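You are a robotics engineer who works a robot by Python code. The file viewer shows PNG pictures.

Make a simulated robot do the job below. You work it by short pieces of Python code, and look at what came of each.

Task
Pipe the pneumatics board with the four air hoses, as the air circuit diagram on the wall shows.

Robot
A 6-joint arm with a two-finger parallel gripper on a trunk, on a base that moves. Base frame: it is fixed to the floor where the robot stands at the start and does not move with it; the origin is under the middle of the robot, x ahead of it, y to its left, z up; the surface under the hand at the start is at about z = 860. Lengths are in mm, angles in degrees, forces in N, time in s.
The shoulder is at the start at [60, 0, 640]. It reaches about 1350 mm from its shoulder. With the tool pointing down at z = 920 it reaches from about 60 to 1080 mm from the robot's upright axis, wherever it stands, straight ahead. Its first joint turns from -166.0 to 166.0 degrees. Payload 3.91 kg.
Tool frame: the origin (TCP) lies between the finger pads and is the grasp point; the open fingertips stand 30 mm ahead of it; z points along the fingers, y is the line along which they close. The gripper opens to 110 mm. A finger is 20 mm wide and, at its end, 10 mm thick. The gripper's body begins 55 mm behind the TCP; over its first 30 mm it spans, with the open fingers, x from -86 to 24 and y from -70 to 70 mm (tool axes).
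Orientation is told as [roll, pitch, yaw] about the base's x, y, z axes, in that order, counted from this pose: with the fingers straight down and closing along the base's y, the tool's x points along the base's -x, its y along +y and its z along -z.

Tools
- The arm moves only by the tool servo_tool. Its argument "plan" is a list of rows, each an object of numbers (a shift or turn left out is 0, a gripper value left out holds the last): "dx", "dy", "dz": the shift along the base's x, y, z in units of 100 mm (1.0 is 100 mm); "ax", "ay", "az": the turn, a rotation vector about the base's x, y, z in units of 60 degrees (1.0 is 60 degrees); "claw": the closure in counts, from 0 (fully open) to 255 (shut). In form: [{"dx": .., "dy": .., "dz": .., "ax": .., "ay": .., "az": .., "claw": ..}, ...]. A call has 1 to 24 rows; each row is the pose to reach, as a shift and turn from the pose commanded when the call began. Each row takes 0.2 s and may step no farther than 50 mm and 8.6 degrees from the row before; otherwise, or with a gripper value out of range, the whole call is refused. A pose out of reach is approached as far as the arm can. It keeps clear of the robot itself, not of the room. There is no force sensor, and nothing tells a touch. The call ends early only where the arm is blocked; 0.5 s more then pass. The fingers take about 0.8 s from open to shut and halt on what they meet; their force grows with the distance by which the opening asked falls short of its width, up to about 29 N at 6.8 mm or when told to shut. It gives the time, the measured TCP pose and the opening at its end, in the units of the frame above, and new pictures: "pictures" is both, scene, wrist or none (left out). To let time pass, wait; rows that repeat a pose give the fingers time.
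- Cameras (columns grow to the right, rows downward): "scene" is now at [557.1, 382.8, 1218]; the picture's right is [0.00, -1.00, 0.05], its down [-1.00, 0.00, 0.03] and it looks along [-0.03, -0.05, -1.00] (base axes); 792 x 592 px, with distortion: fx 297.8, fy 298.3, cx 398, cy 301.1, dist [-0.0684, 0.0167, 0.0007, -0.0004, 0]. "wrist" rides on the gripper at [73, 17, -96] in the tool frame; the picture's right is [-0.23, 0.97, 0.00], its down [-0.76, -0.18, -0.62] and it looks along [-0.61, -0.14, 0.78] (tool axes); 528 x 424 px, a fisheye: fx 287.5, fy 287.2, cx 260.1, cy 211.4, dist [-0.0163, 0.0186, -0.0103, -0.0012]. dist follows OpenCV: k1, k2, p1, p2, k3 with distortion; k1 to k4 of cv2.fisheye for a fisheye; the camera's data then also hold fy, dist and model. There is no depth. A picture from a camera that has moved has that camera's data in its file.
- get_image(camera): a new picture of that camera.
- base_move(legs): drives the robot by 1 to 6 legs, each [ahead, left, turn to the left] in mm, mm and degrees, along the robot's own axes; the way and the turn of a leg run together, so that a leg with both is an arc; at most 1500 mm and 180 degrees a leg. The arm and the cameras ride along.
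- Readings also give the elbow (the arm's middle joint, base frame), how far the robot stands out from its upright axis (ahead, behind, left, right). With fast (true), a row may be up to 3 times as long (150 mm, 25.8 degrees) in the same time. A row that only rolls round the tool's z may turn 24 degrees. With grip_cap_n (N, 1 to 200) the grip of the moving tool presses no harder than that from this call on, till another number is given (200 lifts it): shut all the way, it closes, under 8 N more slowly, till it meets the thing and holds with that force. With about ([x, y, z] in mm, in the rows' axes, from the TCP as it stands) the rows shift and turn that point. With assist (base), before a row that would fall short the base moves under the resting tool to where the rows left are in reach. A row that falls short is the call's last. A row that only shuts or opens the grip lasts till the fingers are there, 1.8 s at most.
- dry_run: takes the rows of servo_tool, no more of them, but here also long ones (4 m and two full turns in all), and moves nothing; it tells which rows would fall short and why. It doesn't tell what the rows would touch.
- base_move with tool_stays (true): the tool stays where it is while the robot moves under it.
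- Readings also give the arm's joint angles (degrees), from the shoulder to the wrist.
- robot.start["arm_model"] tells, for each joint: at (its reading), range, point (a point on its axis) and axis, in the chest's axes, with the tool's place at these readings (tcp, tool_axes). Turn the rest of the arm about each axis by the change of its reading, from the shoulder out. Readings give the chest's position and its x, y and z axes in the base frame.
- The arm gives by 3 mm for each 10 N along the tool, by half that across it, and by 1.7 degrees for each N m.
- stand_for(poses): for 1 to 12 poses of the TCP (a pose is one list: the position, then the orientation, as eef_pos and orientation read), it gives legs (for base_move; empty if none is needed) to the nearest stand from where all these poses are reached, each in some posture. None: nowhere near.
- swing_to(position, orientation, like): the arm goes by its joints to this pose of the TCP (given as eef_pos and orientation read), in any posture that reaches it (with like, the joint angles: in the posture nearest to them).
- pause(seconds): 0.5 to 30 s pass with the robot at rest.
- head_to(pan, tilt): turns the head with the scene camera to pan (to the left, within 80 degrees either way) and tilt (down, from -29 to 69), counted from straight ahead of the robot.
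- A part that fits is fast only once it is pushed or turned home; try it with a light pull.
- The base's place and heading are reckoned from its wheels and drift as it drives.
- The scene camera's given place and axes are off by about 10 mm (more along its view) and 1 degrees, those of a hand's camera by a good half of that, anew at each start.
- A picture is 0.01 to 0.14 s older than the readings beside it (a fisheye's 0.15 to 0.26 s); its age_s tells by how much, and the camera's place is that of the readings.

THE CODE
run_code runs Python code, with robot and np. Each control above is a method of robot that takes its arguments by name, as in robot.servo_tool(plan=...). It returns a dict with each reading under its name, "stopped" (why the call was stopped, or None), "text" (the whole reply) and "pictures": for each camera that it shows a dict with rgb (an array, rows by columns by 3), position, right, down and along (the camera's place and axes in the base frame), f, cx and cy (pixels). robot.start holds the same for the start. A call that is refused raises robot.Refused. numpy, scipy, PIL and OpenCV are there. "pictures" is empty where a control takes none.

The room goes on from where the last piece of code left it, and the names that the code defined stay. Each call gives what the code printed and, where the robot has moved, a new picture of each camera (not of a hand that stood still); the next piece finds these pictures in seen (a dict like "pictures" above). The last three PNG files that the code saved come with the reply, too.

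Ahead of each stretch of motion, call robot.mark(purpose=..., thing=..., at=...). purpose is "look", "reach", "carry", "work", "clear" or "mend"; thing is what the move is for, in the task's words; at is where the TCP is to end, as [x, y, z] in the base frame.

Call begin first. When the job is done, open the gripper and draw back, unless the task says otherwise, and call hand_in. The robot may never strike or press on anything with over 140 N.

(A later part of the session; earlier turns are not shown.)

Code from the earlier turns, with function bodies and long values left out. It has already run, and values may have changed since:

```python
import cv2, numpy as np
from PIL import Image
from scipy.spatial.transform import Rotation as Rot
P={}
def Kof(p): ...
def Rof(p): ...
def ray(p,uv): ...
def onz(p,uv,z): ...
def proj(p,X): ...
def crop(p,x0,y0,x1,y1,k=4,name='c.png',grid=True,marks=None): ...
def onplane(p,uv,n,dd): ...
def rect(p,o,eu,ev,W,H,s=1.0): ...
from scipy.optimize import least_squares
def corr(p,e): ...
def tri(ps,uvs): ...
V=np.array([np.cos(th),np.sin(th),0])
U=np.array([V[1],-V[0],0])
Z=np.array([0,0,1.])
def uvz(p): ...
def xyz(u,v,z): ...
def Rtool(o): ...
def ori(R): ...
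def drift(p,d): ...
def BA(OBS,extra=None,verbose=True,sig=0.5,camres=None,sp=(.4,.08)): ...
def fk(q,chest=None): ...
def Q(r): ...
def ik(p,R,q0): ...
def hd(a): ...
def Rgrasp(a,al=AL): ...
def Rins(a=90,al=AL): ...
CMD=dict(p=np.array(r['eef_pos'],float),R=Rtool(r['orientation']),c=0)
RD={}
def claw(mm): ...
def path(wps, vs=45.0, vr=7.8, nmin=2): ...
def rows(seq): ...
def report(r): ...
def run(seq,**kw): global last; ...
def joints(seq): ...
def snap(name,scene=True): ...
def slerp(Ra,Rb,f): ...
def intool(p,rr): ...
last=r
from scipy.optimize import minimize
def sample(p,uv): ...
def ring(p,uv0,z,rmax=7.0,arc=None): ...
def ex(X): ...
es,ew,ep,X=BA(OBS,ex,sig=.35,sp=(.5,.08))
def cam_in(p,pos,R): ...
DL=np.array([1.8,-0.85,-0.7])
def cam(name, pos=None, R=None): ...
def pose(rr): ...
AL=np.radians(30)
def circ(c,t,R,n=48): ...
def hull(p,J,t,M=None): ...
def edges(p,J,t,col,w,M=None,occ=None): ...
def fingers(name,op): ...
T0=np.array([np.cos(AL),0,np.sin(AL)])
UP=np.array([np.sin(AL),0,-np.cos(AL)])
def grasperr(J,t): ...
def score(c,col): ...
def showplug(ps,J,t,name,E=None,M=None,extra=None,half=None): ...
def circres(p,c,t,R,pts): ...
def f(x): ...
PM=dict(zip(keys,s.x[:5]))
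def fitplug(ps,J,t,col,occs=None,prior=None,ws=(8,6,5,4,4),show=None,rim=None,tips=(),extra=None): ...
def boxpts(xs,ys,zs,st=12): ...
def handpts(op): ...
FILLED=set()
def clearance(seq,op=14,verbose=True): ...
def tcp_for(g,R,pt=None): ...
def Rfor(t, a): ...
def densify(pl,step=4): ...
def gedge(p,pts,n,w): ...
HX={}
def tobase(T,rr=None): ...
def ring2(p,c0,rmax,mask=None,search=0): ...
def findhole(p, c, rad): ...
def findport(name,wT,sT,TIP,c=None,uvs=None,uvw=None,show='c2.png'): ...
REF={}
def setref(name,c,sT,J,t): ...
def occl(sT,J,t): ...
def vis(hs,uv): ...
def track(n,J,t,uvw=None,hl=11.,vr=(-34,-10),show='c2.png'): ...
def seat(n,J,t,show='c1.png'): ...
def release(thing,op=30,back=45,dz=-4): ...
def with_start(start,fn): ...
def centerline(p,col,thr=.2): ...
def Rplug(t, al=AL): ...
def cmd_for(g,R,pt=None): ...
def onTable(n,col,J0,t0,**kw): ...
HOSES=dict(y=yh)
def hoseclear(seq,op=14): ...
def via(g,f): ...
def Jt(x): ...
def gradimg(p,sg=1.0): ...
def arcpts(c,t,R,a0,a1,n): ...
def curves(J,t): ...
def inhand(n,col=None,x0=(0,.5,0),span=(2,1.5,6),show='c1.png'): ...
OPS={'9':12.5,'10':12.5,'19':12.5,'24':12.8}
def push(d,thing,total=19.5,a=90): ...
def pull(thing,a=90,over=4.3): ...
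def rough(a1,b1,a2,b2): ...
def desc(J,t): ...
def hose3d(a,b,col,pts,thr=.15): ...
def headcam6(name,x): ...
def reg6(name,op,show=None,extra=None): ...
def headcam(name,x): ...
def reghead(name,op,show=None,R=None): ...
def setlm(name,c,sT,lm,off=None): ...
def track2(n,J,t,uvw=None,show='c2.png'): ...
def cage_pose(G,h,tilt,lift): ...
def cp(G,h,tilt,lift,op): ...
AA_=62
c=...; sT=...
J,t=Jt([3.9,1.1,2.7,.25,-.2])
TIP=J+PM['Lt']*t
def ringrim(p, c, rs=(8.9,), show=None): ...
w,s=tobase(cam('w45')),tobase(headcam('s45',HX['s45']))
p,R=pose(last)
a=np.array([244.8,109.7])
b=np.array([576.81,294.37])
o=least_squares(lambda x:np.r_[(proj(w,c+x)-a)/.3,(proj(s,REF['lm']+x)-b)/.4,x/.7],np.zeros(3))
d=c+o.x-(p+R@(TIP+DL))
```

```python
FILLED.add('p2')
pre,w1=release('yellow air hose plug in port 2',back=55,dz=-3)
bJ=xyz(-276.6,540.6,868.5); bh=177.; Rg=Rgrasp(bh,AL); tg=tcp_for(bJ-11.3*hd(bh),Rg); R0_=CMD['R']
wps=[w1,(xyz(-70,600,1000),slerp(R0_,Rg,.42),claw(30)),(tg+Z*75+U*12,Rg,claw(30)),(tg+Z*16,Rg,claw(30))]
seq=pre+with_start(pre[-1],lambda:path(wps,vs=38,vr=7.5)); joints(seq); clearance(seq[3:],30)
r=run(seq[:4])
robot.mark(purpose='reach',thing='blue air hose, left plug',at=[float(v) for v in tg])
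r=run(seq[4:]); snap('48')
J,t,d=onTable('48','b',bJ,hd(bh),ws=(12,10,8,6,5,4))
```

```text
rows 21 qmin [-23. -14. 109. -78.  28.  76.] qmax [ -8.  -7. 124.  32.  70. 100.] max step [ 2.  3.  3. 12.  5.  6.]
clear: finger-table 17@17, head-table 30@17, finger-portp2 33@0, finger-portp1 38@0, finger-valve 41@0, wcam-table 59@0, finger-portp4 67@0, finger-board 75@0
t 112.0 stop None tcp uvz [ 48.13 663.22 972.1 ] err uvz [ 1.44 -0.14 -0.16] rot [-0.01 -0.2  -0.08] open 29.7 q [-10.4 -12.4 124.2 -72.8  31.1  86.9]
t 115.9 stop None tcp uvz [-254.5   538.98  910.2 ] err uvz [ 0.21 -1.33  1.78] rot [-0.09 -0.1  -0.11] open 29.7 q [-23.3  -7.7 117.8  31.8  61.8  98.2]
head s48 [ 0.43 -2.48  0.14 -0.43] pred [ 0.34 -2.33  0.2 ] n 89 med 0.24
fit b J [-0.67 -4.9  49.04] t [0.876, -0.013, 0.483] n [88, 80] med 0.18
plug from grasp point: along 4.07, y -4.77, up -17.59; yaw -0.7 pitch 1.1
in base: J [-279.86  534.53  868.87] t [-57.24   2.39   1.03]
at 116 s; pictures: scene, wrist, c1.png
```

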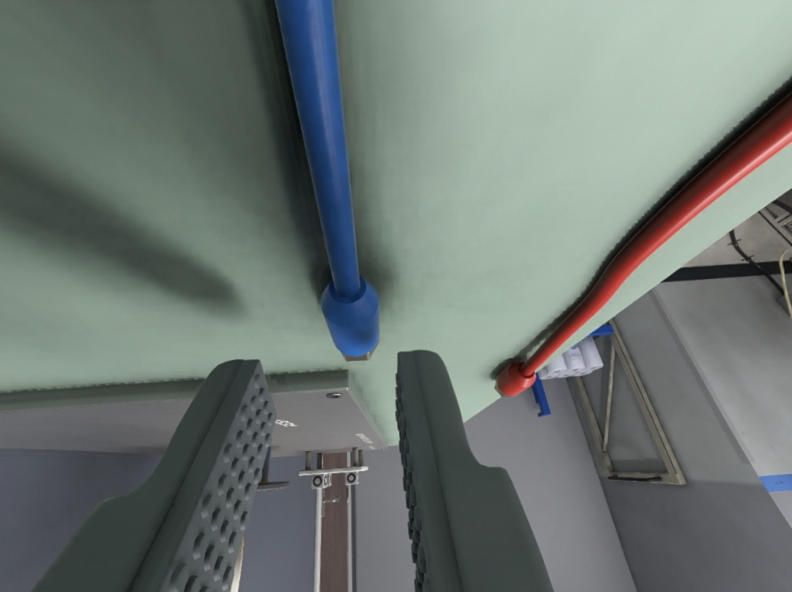

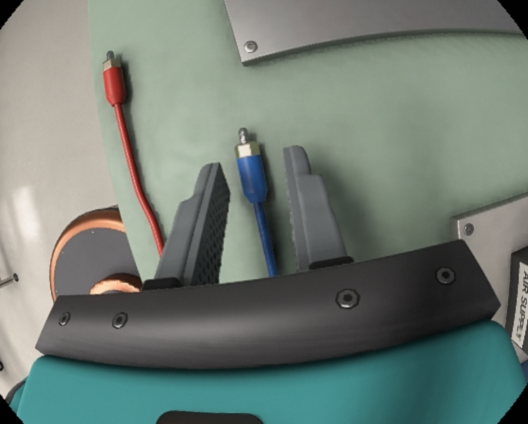

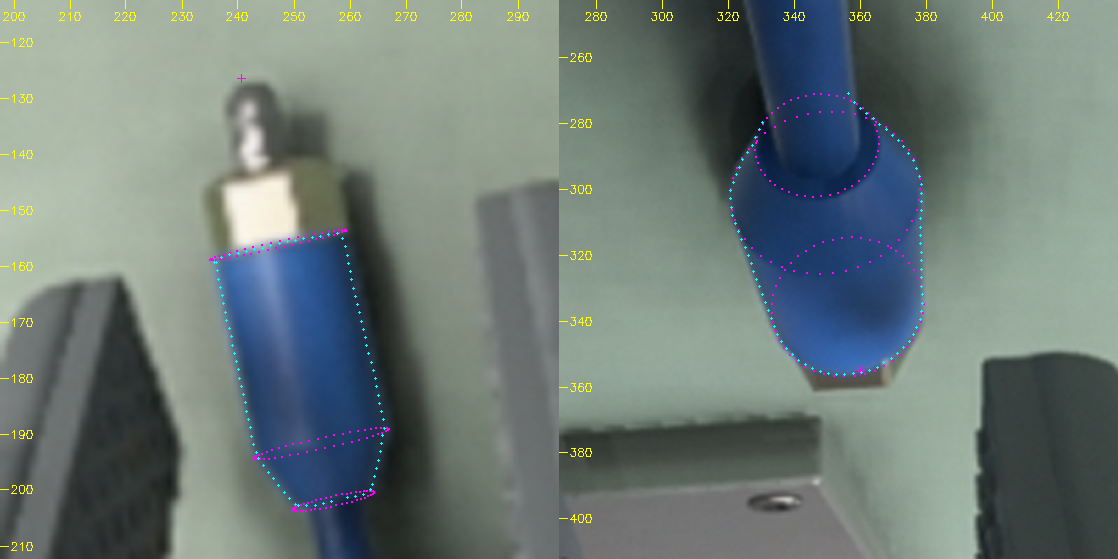

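```python
def grab(d,n,along=1.0,up=1.5,op=None):
    R_=CMD['R']; pa=CMD['p']+R_@(d-along*T0-up*UP); c_=CMD['c'] if op is None else claw(op)
    mid=CMD['p']+R_@(d-along*T0-(d@UP)*.5*UP)
    seq=path([(mid,R_,c_),(pa,R_,c_)],vs=9)
    run(seq+[(pa,R_,c_),(pa,R_,255.),(pa,R_,255.)]); snap(n)
    return inhand(n,x0=(along,up-.3,.5),span=(2.5,1.8,4.5))
J,t,wT,sT=grab(d,'49',op=24)
```

```text
t 117.7 stop None tcp uvz [-257.58  535.04  890.7 ] err uvz [ 0.44 -0.66  1.37] rot [ 0.09 -0.   -0.31] open 12.4 q [-23.7  -7.4 119.5  32.3  59.9  97.4]
head s49 [ 0.24 -2.45  0.13  0.32] pred [ 0.33 -2.33  0.19] n 94 med 0.24
in hand: along 1.31 up 1.60 pitch 0.7 y 0.15 yaw -0.4 score 235 tip [21.47 -0.06 39.48]
at 118 s; pictures: scene, wrist, c1.png
```

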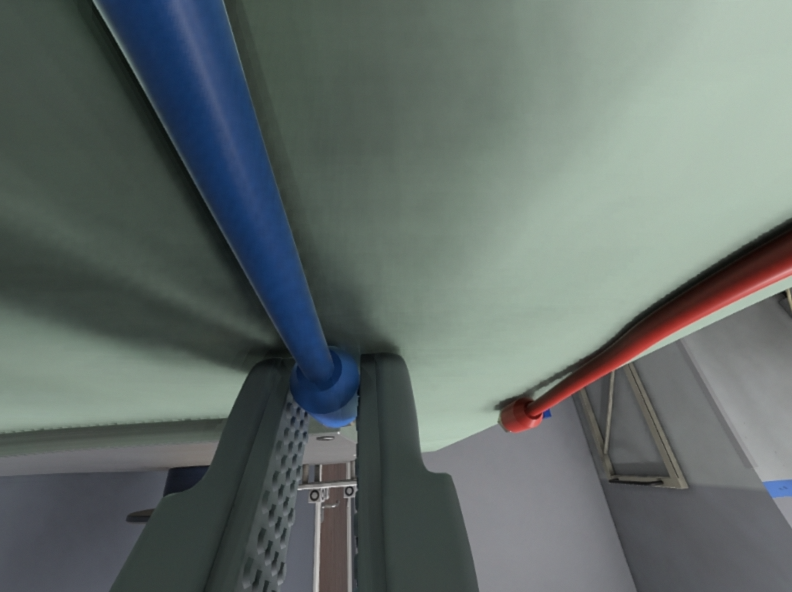

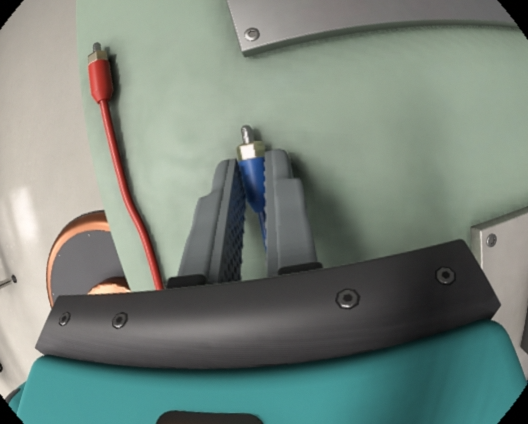

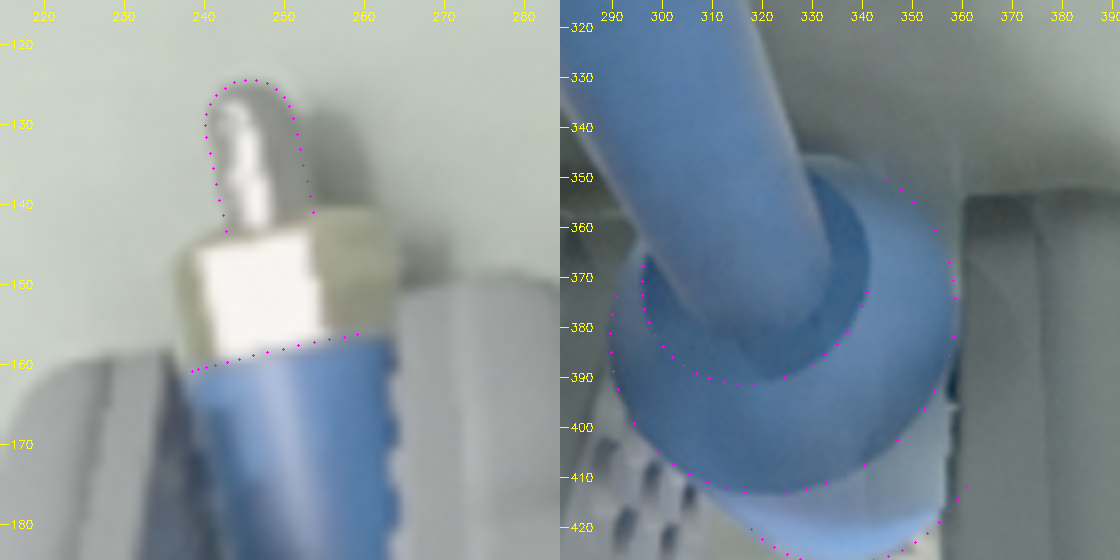

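```python
TIP=J+PM['Lt']*t; Rg=CMD['R']; AA_=62; Ri=Rfor(t,AA_); XH=(1.3,1.6,.7)
HOSES['y']=np.array([X['p2']+Z*35,xyz(78,735,1040),xyz(180,780,1110),xyz(290,832,1040),X['B']+Z*35])
wps=[(CMD['p']+Z*22,Rg),via((-190,552,935),.35),via((-100,590,968),.75),via((-48,670,980),.97),(tcp_for(X['p4']+Z*27+hd(AA_)*6,Ri,TIP),Ri)]
seq=path(wps,vs=25,vr=6.5); joints(seq); clearance(seq); hoseclear(seq); clearance([(tcp_for(X['p4']-Z*10,Ri,TIP),Ri,0)])
print(robot.dry_run(plan=rows(seq[:24]))['text'])
robot.mark(purpose='carry',thing='blue air hose plug to valve port 4',at=[float(v) for v in tcp_for(X['p4'],Ri,TIP)])
r=run(seq); snap('50')
if last['opening']>11:
    J,t,wT,sT=inhand('50',x0=XH,span=(1,1,4.5)); TIP=J+PM['Lt']*t; print('plug axis',uvz(pose(last)[1]@t)*57.3)
    c,d=findport('p4',wT,sT,TIP)
```

```text
rows 22 qmin [-30. -14. 113. -69.  39.  86.] qmax [-19.  -6. 120.  32.  65. 100.] max step [2. 2. 2. 7. 4. 1.]
clear: finger-table 9@0, head-table 22@0, finger-portp4 42@21, finger-portp1 51@21, finger-valve 53@21, wcam-supply 64@21, finger-supply 68@17, body-table 75@0
hoses: head-y 82@21, finger-y 86@21, body-y 114@21, finger-g 180@21, head-g 191@21, wcam-y 210@21
clear: finger-portp4 5@0, finger-valve 16@0, finger-portp1 33@0, wcam-table 39@0, body-supply 41@0, wcam-board 47@0, finger-supply 48@0, finger-board 50@0
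every row is in reach
t 122.9 stop None tcp uvz [-37.15 710.41 985.6 ] err uvz [ 0.53 -0.75  0.95] rot [-0.15 -0.18 -0.12] open 12.5 q [-19.2  -6.7 117.  -68.3  39.3  87. ]
head s50 [ 1.41 -1.49 -0.97  0.03] pred [ 1.39 -1.53 -1.03] n 94 med 0.22
in hand: along 0.99 up 1.86 pitch 2.2 y 0.10 yaw -0.4 score 217 tip [21.65 -0.07 38.49]
plug axis [ -0.55  -1.38 -57.28]
port p4 [-29.65 722.89 915.69] map [-29.41 725.41 918.39] px [229.26  63.35] [354.94 442.05] res [ 0.24 -0.03] [0.3  0.04] 3.7 10.5
port - tip (u,v,z) [ -3.32  -6.1  -30.96]
at 123 s; pictures: scene, wrist, c1.png, c2.png
```

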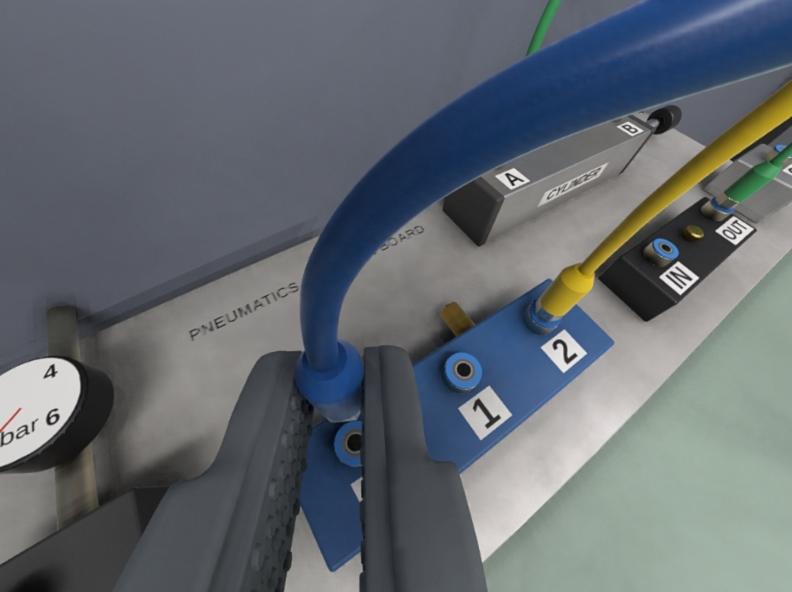

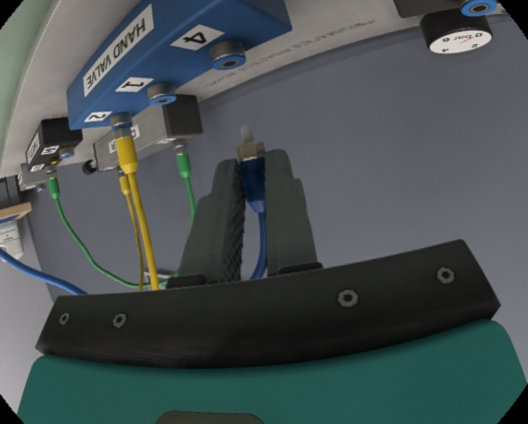

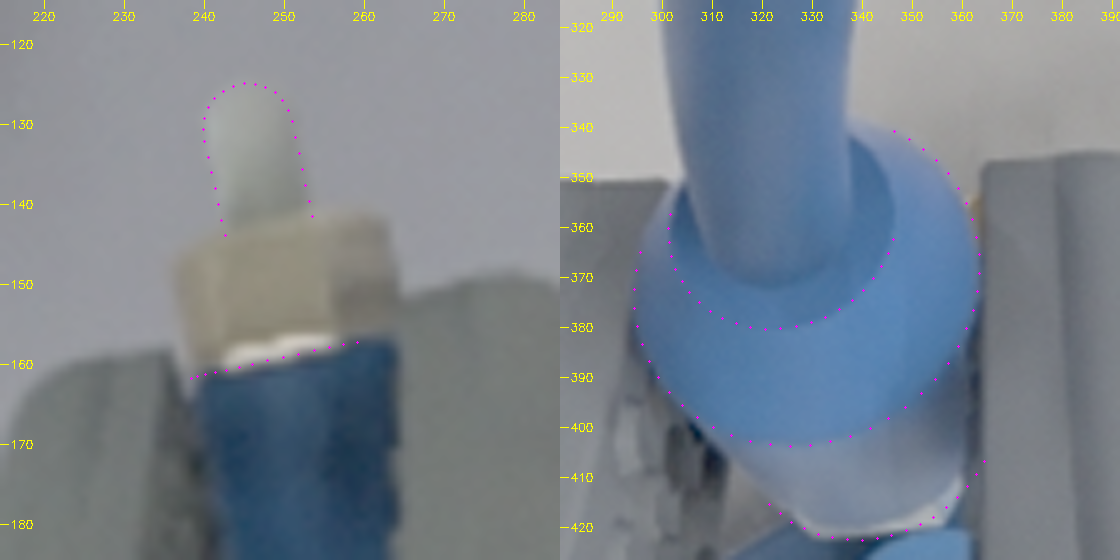

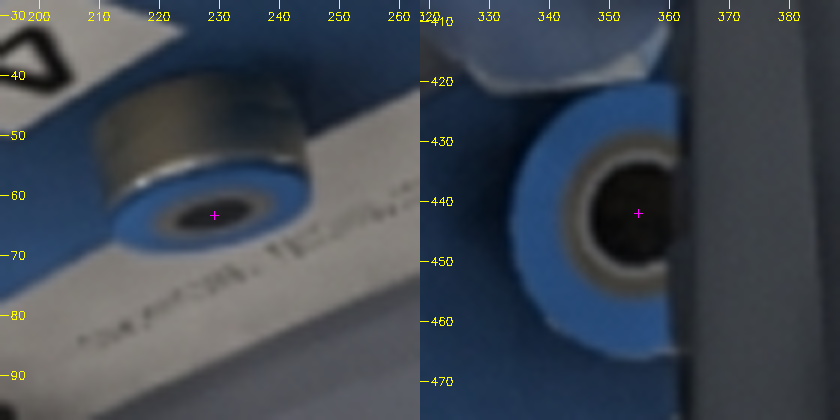

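```python
def track2(n,J,t,uvw=None,show='c2.png'):
    sT=reghead('s'+n,last['opening']); wT=cam('w'+n); s,w=tobase(sT),tobase(wT); c=REF['c']; p,R=pose(last); TIP=J+PM['Lt']*t
    a=findhole(w,c,8) if uvw is None else uvw; a=ringrim(w,onz(w,a,c[2])) if uvw is None else np.array(a,float); b=None
    if REF.get('lm') is not None: b=findhole(s,REF['lm'],8); b,eb=ring2(s,onz(s,b,REF['lm'][2]),6.8)
    o=least_squares(lambda x:np.r_[(proj(w,c+x)-a)/.3,(proj(s,REF['lm']+x)-b)/.6 if b is not None else [],x/.9],np.zeros(3))
    d=c+o.x-(p+R@(TIP+DL)); print('port moved in reading',uvz(o.x),'res',o.fun[:-3],'px',a,b); print('port - tip (u,v,z)',uvz(d))
    tp=proj(wT,TIP); x0,y0=int(tp[0]-45),int(tp[1]-50)
    Image.fromarray(np.hstack([crop(w,x0,y0,x0+90,y0+90,6,None,marks=[a,tp]),crop(s,260,320,440,590,2,None,marks=proj(s,[c+o.x]))])).save(show)
    return d
J,t=Jt([1.1,1.65,.9,.15,-.2]); TIP=J+PM['Lt']*t; p,R=pose(last); d=c-(p+R@(TIP+DL)); print(uvz(d))
setlm('p4',c,sT,'p1')
r=run(path([(CMD['p']+d*[1,1,0]-Z*13,CMD['R']),(CMD['p']+d+Z*3.5,CMD['R'])],vs=14)); snap('51')
d=track2('51',J,t)
```

```text
[ -3.6   -6.89 -30.84]
landmark p1 [463.38 369.32] 3.2 [-0.12  0.06  0.  ]
t 124.1 stop None tcp uvz [-40.56 701.86 958.7 ] err uvz [ 0.72 -2.4   1.39] rot [-0.15 -0.18 -0.12] open 12.5 q [-20.   -6.6 119.8 -71.8  38.9  91.9]
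head s51 [ 1.38 -1.5  -1.    0.05] pred [ 1.39 -1.53 -1.03] n 92 med 0.24
port moved in reading [ 1.34 -0.59  0.02] res [ 0.45 -0.14  0.32  0.06] px [242.61 118.16] [476.71 324.03]
port - tip (u,v,z) [ 1.15  1.07 -3.92]
at 125 s; pictures: scene, wrist, c2.png
```

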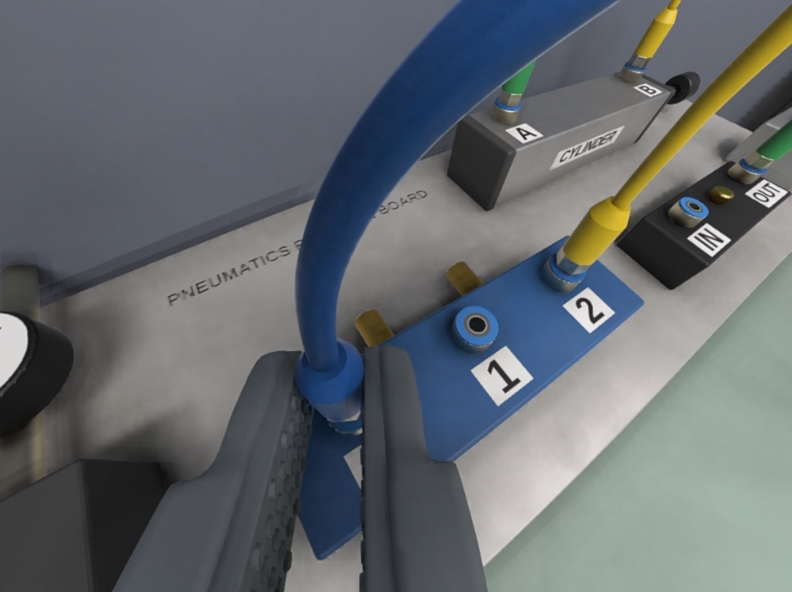

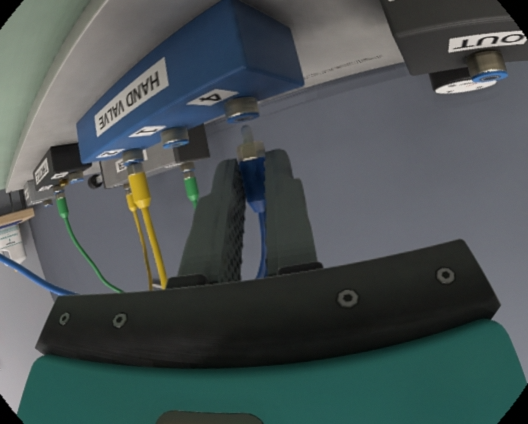

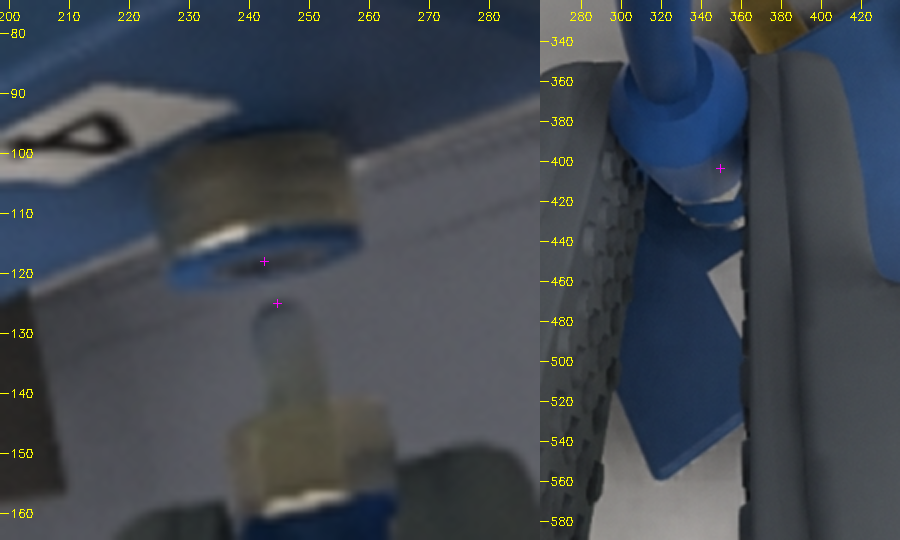

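```python
r=push(d*[.9,.9,1],'blue air hose plug into valve port 4',total=19.0,a=AA_); snap('52'); seat('52',J,t)
```

```text
t 126.4 stop None tcp uvz [-41.25 703.11 943.  ] err uvz [-1.56 -3.18  8.61] rot [ 0.8  -0.53  0.04] open 12.8 q [-19.8  -5.8 121.1 -75.8  38.2  96.3]
at 127 s; pictures: scene, wrist, c1.png
```

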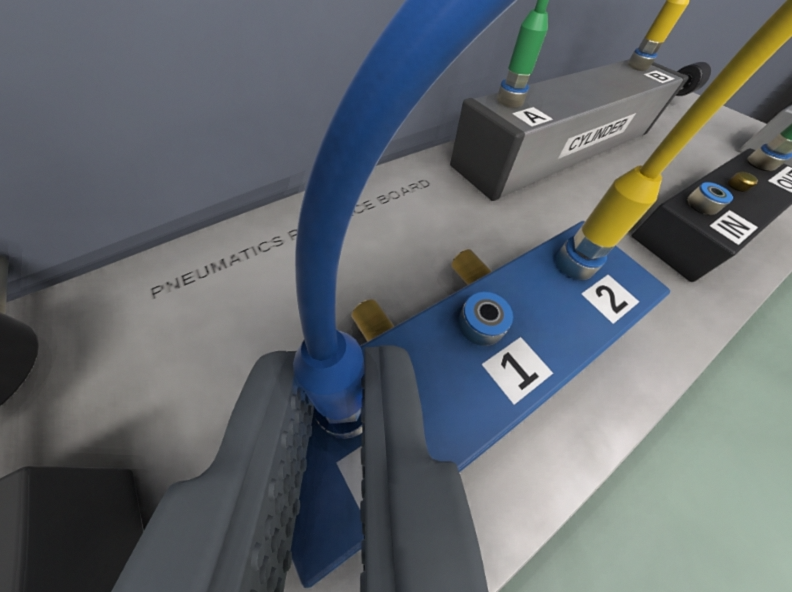

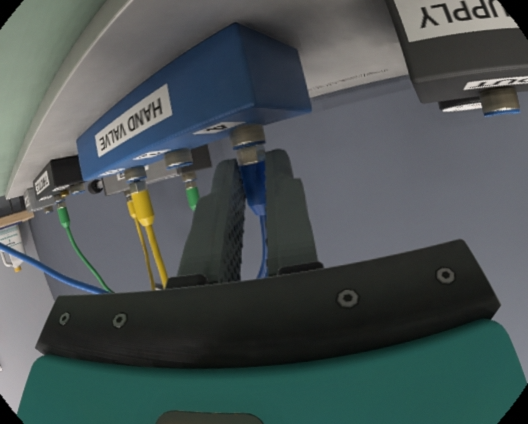

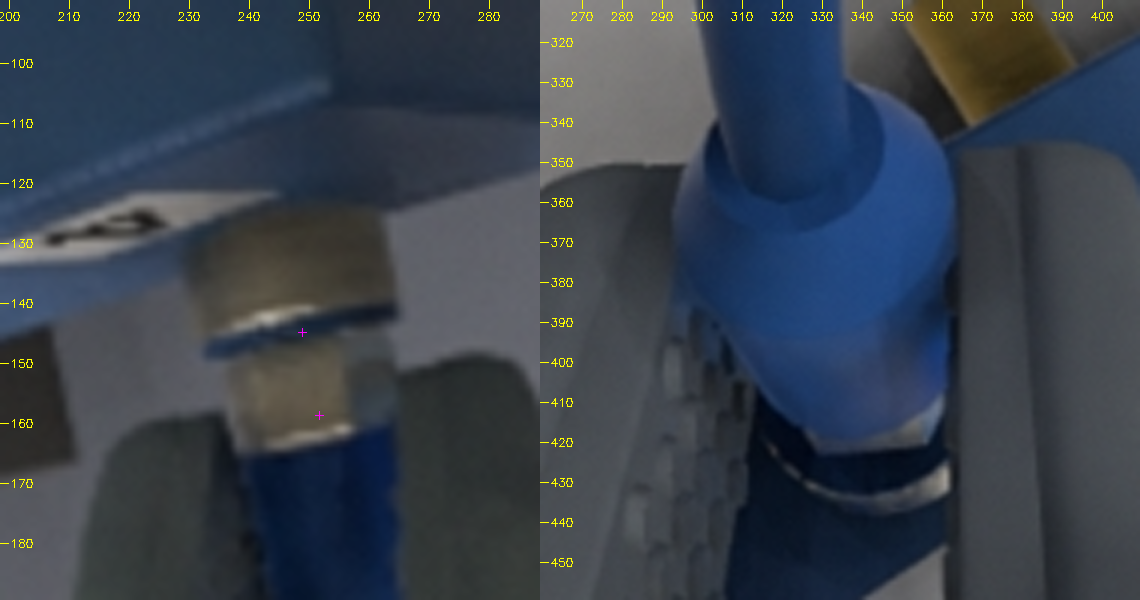

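```python
def zoomseat(ns,name='c1.png'):
    ims=[]
    for n in ns:
        p=P['w'+n]; a=np.radians(11.5); ex_=np.array([np.cos(a),-np.sin(a)]); ey=np.array([np.sin(a),np.cos(a)])
        gx,gy=np.meshgrid(np.arange(-22,22,1/6),np.arange(-30,28,1/6)); uv=np.array([249.,145])+gx[...,None]*ex_+gy[...,None]*ey
        im=sample(p,uv.reshape(-1,2)).reshape(gx.shape+(3,)); im=(np.sqrt(np.clip(im/160,0,1))*255).astype(np.uint8).copy()
        for k in range(0,58,5): cv2.line(im,(0,k*6),(8,k*6),(255,255,0),1)
        cv2.putText(im,n,(20,15),0,.5,(255,255,0),1); ims.append(im)
    Image.fromarray(cv2.resize(np.hstack(ims),None,fx=1.1,fy=1.1)).save(name)
zoomseat(['14','29','36','46','52'])
J2,t2,_,_=inhand('52',x0=(-1,1,4),span=(2,2,6),show='c2.png'); print(uvz(pose(last)[1]@t2)*57.3)
```

```text
head s52 [ 1.3  -1.52 -1.07 -0.07] pred [ 1.38 -1.53 -1.04] n 95 med 0.22
in hand: along -0.60 up 1.42 pitch 7.1 y -0.04 yaw -0.8 score 212 tip [21.06 -0.43 35.95]
[ -2.08  -4.95 -57.05]
at 127 s; pictures: c1.png, c2.png
```

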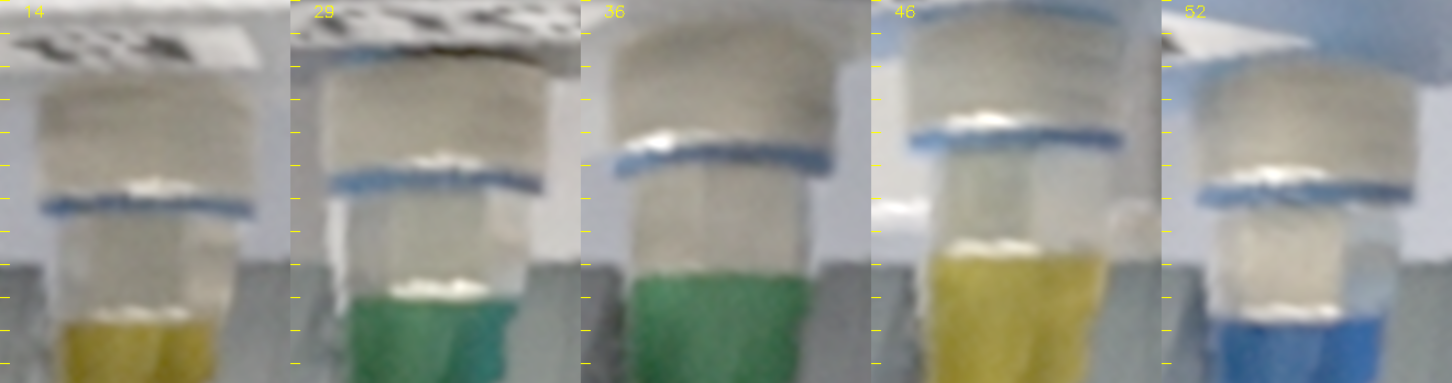

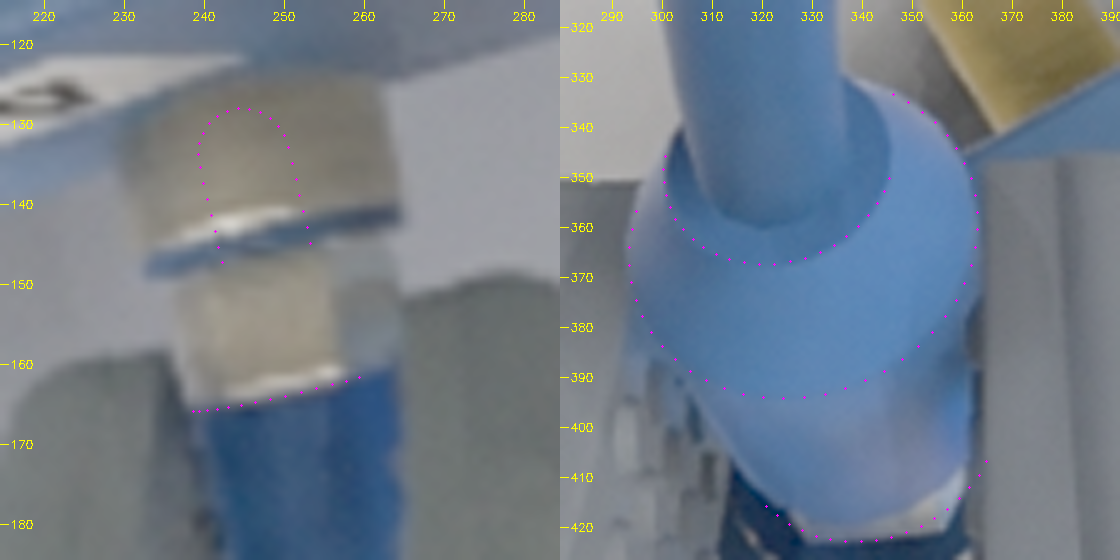

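```python
p,R=pose(last); piv=CMD['p']+CMD['R']@(J2+7*t2+DL); v=R@t2; ax=np.cross(v,-Z); ax/=np.linalg.norm(ax)
seq=[]
for ang,dz in [(1.5,-.5),(3,-.5),(4,.5),(4,1.5)]:
    Q_=Rot.from_rotvec(ax*np.radians(ang)).as_matrix(); seq.append((piv+Q_@(CMD['p']-piv)-Z*dz,Q_@CMD['R'],255.))
clearance(seq[-1:])
robot.mark(purpose='work',thing='blue air hose plug into valve port 4',at=[float(v) for v in seq[-1][0]])
r=run(seq); snap('53'); zoomseat(['14','29','46','52','53'])
J2,t2,_,_=inhand('53',x0=(-1,1.4,6),span=(2,1.5,6),show='c2.png'); print(uvz(pose(last)[1]@t2)*57.3)
```

```text
clear: finger-portp4 -3@0, finger-valve 1@0, wcam-table 13@0, body-supply 21@0, wcam-board 28@0, finger-portp1 28@0, finger-board 35@0, finger-supply 36@0
t 127.5 stop None tcp uvz [-40.82 701.21 942.  ] err uvz [-0.42 -3.38 10.61] rot [ 0.98 -0.67  0.04] open 12.8 q [-20.4  -5.9 122.9 -84.4  38.9 104.5]
head s53 [ 1.25 -1.52 -1.12  0.04] pred [ 1.31 -1.53 -1.11] n 94 med 0.24
in hand: along -0.62 up 1.24 pitch 8.4 y 0.01 yaw -0.9 score 208 tip [21.2  -0.41 35.5 ]
[ -0.97  -2.29 -57.25]
at 128 s; pictures: scene, wrist, c1.png, c2.png
```

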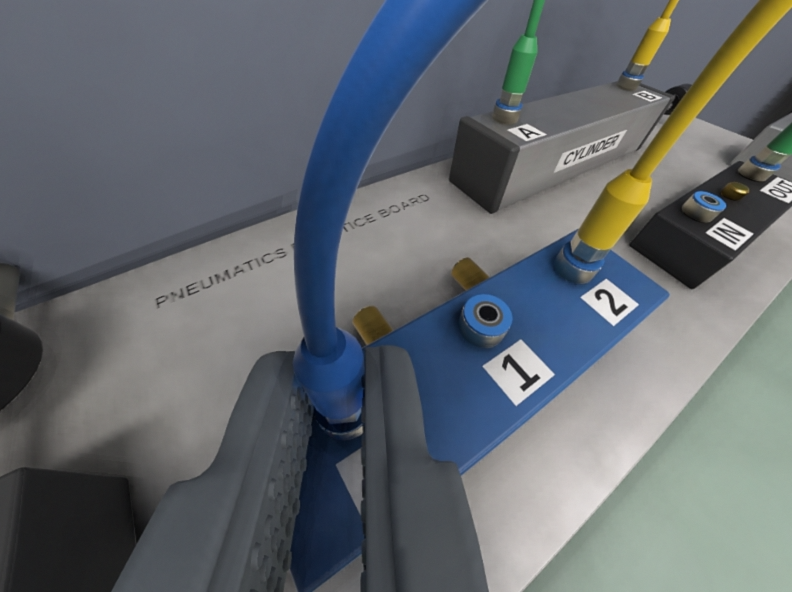

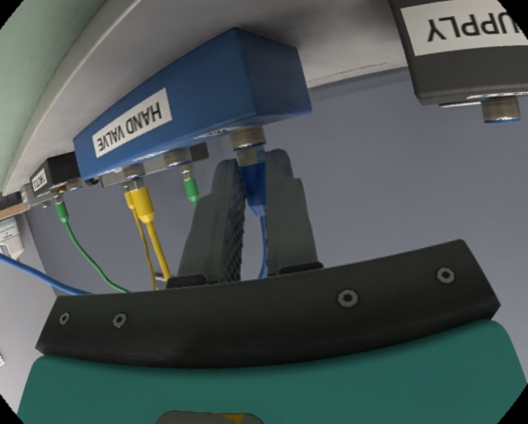

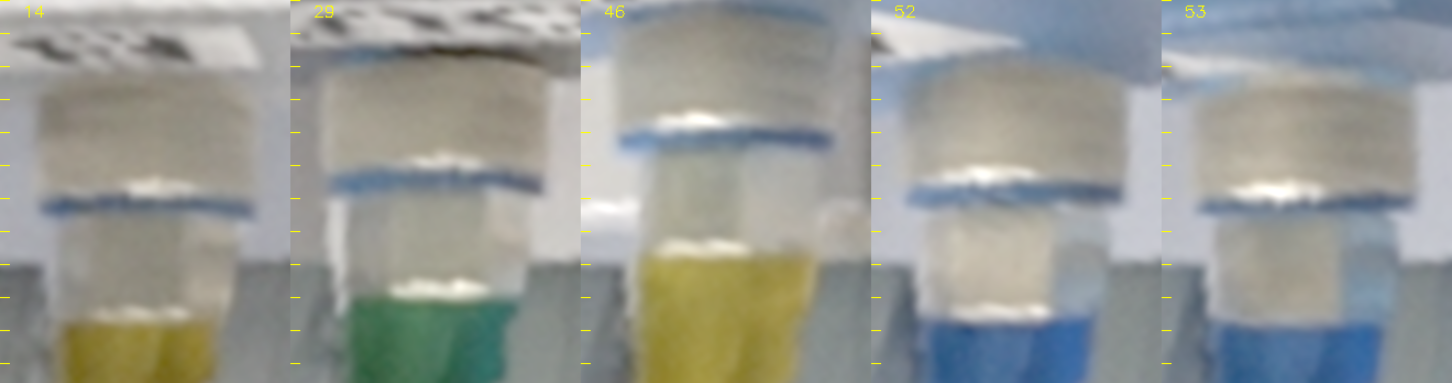

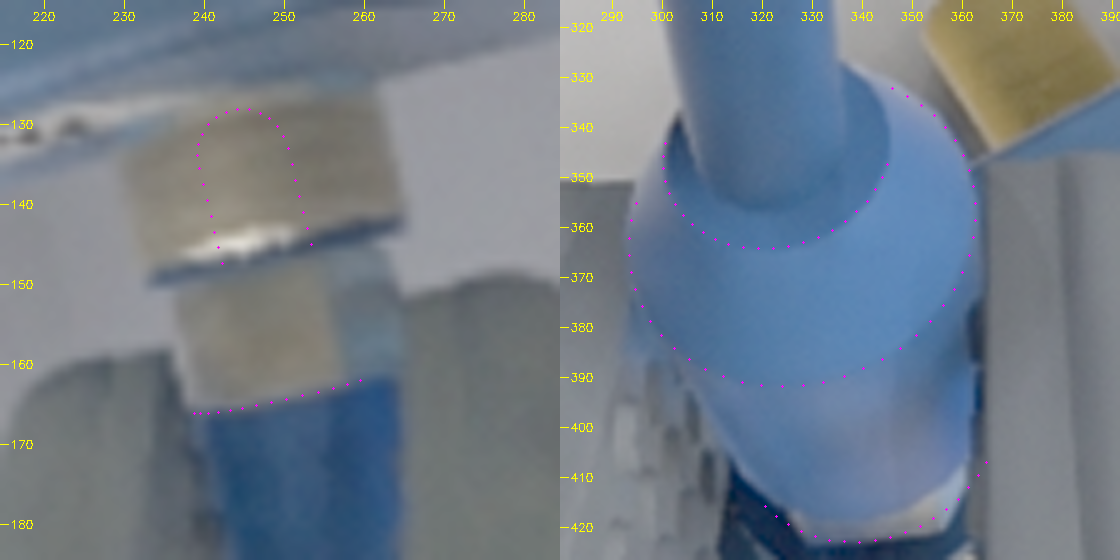

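```python
r=pull('blue air hose plug in port 4, light pull',a=AA_,over=5); snap('54'); zoomseat(['15','30','47','53','54'])
```

```text
t 128.8 stop None tcp uvz [-39.91 702.68 944.9 ] err uvz [ 1.66  0.29 -2.1 ] rot [-0.5   0.17  0.04] open 12.9 q [-20.2  -6.2 122.2 -80.8  38.5 101.1]
at 129 s; pictures: scene, wrist, c1.png
```

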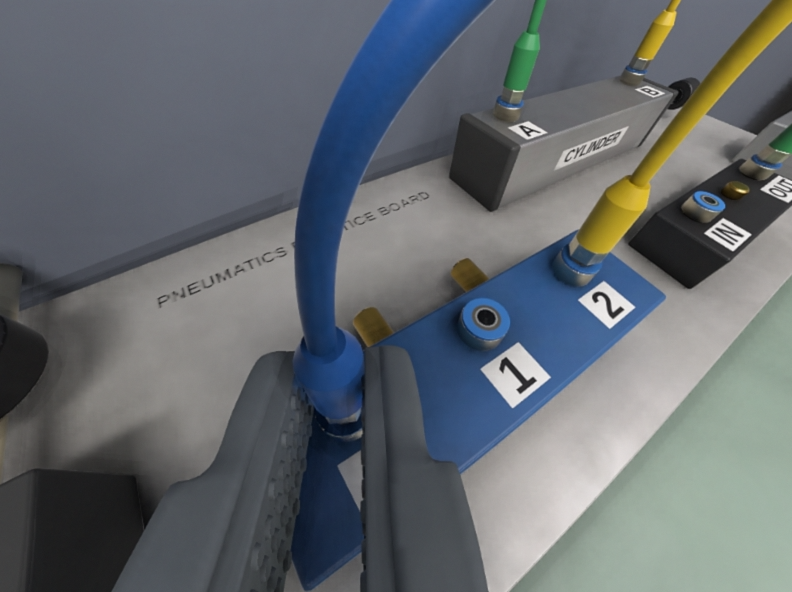

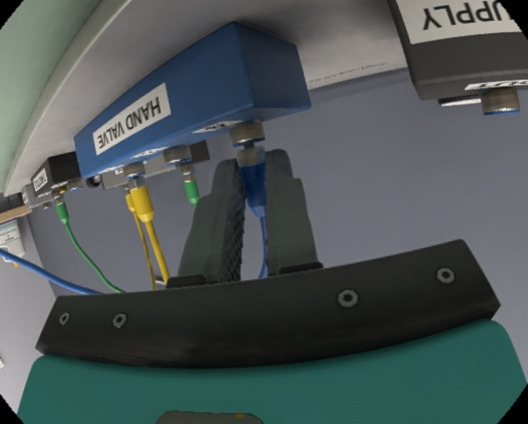

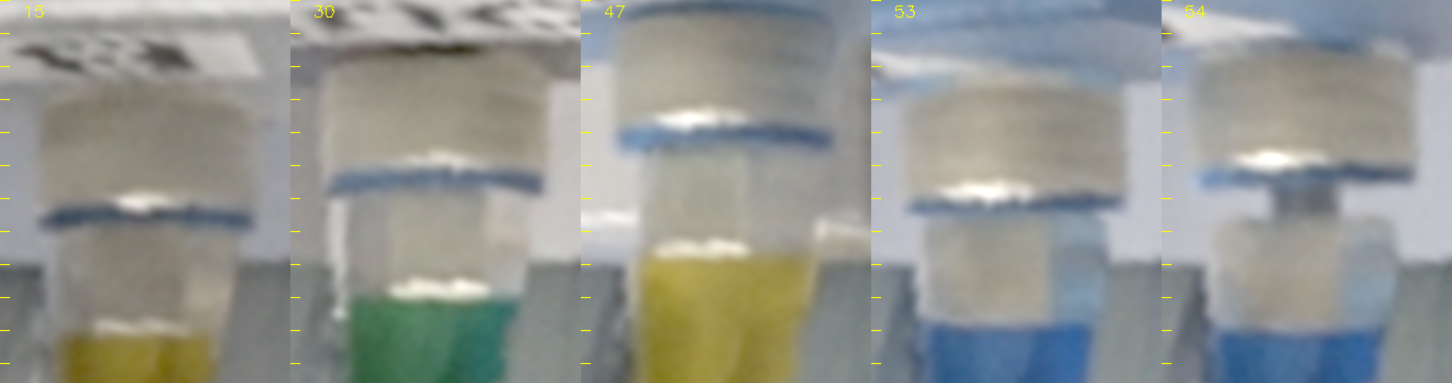

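```python
def lean(n,name,c0,lm,x0,hh):
    rr=RD['w'+n]; OPS[n]=rr['opening']; J_,t_,wT,sT=inhand(n,x0=x0,span=(1,.9,3),show=None); p,R=pose(rr); s,w=tobase(sT,rr),tobase(wT,rr)
    b=findhole(s,lm,10); b,eb=ring2(s,onz(s,b,lm[2]),6.8)
    top=p+R@(J_-PM['Lb']*t_+DL); jj=p+R@(J_+DL)
    return s,w,b,top,jj,R@t_
out={}
for n,x0,ring_px in [('52',(-.6,1.4,6),(248.5,145.6)),('53',(-.6,1.2,7.5),(248.7,146.6)),('54',(-.8,1.2,7.5),(247.6,142.3))]:
    s,w,b,top,jj,ax=lean(n,'p4',c,REF['lm'],x0,62)
    o=least_squares(lambda x:np.r_[(proj(w,c+x)-ring_px)/.4,(proj(s,REF['lm']+x)-b)/.4,x/3],np.zeros(3)); cc=c+o.x
    hh=lambda v:np.array([v@hd(62),v@hd(152),v[2]]).round(2)
    print(n,'shoulder-port',hh(top-cc),'junction-port',hh(jj-cc),'axis',hh(ax*57.3),'res',o.fun[:4])
```

```text
head s52 [ 1.3  -1.52 -1.07 -0.07] pred [ 1.38 -1.53 -1.04] n 95 med 0.22
in hand: along -0.60 up 1.42 pitch 7.0 y -0.04 yaw -0.8 score 212 tip [21.06 -0.43 35.96]
52 shoulder-port [ 1.35 -0.05 28.71] junction-port [-0.55 -0.22  8.46] axis [ -5.33  -0.49 -57.05] res [ 0.46 -0.29  0.37 -0.06]
head s53 [ 1.25 -1.52 -1.12  0.04] pred [ 1.31 -1.53 -1.11] n 94 med 0.24
in hand: along -0.61 up 1.25 pitch 8.4 y 0.01 yaw -0.9 score 208 tip [21.21 -0.41 35.49]
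53 shoulder-port [-0.51 -0.05 28.23] junction-port [-1.4  -0.13  7.91] axis [ -2.5   -0.22 -57.25] res [ 0.15 -0.09  0.1  -0.01]
head s54 [ 1.26 -1.52 -1.11 -0.13] pred [ 1.34 -1.53 -1.08] n 94 med 0.25
in hand: along -1.16 up 1.29 pitch 8.5 y 0.04 yaw -0.5 score 210 tip [20.77 -0.18 35.14]
54 shoulder-port [ 1.01 -0.4  31.03] junction-port [-0.52 -0.32 10.74] axis [ -4.29   0.24 -57.14] res [ 1.25 -0.8   1.01 -0.14]
at 129 s; pictures: none, as the robot has not moved
```

```python
piv=CMD['p']+CMD['R']@(J2+7*t2+DL); p0,Rr0=CMD['p'],CMD['R']; seq=[]
for ang,dz in [(.8,3),(1.6,7),(1.8,11),(1.8,14),(1.8,16.2),(1.8,16.2)]:
    Q_=Rot.from_rotvec(ax_*np.radians(ang)).as_matrix() if False else Rot.from_rotvec(hd(AA_-90)*np.radians(ang)).as_matrix()
    seq.append((piv+Q_@(p0-piv)-Z*dz+hd(AA_)*dz*.13,Q_@Rr0,255.))
print(uvz(seq[-1][1]@t2)*57.3,uvz(Rr0@t2)*57.3)
robot.mark(purpose='mend',thing='blue air hose plug into valve port 4',at=[float(v) for v in seq[-1][0]])
r=run(seq); snap('55'); zoomseat(['14','29','46','53','55'])
J2,t2,_,_=inhand('55',x0=(-1,1.3,8),span=(2,1.5,6),show='c2.png'); print(uvz(pose(last)[1]@t2)*57.3)
```

```text
[ -0.79  -1.69 -57.27] [ -1.63  -3.27 -57.18]
t 130.2 stop None tcp uvz [-40.32 701.12 939.9 ] err uvz [ 0.64 -2.43  9.81] rot [ 1.19 -0.7   0.11] open 12.8 q [-20.7  -5.8 123.8 -88.6  39.6 108.5]
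head s55 [ 1.24 -1.51 -1.13  0.01] pred [ 1.28 -1.53 -1.14] n 95 med 0.20
in hand: along -1.15 up 1.21 pitch 9.2 y -0.06 yaw -1.0 score 203 tip [20.86 -0.53 34.9 ]
[ -0.37  -1.25 -57.29]
at 130 s; pictures: scene, wrist, c1.png, c2.png
```

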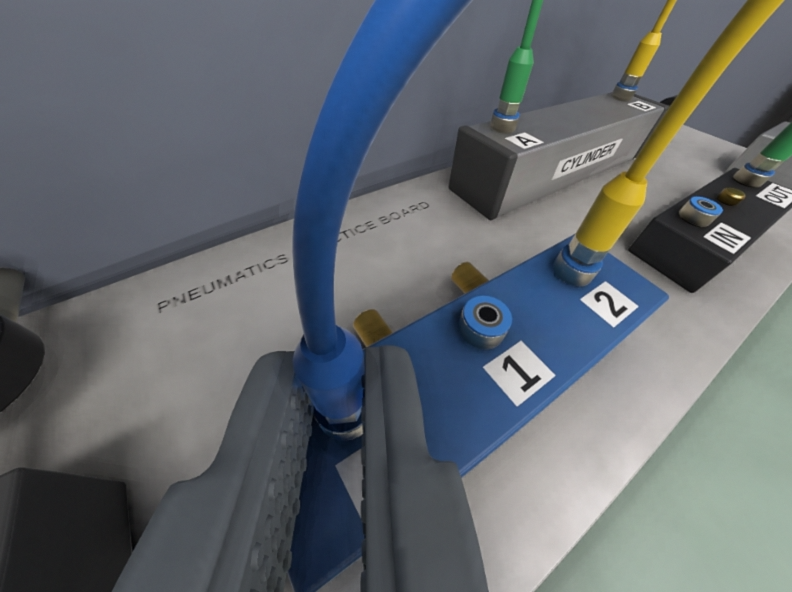

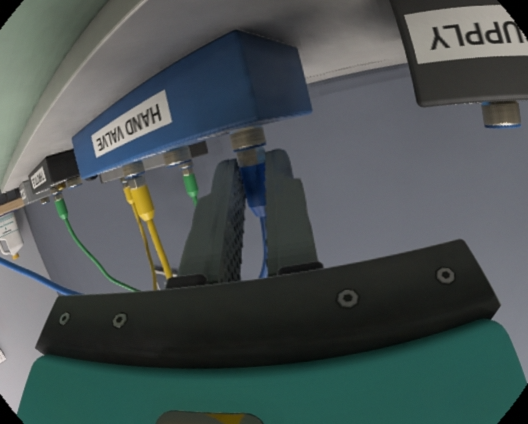

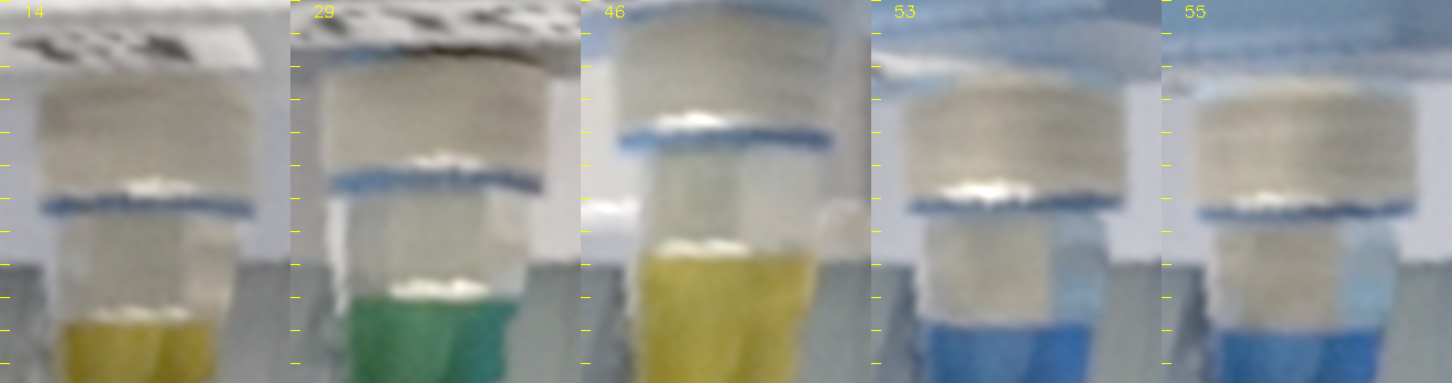

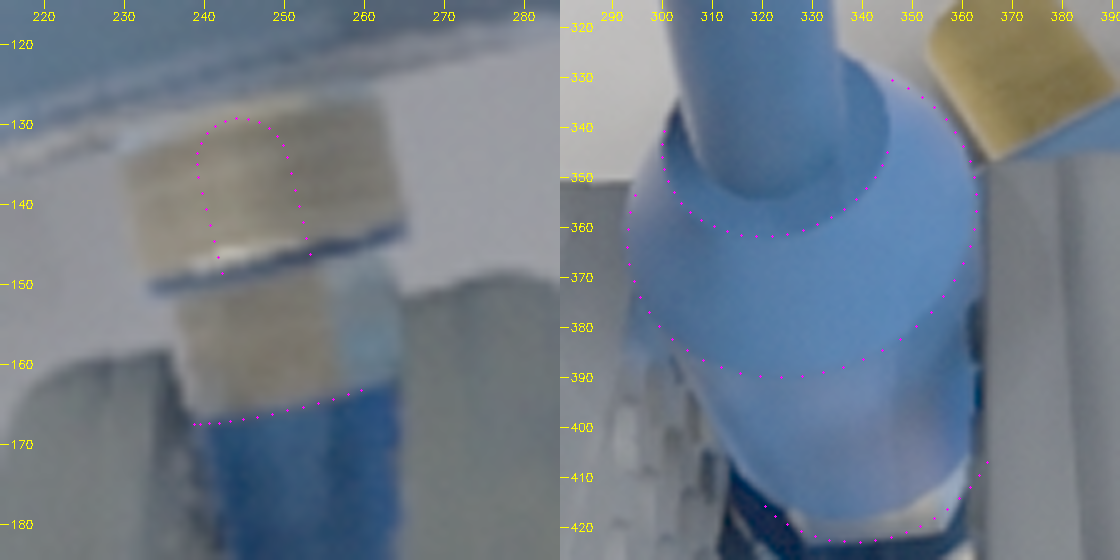

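```python
r=pull('blue air hose plug in port 4, light pull',a=AA_,over=5.8); snap('56'); zoomseat(['15','30','54','55','56'])
```

```text
t 131.4 stop None tcp uvz [-40.93 702.01 943.3 ] err uvz [ 1.2   0.67 -2.4 ] rot [-0.49 -0.03 -0.04] open 12.8 q [-20.5  -6.2 123.  -84.6  39.1 104.6]
at 131 s; pictures: scene, wrist, c1.png
```

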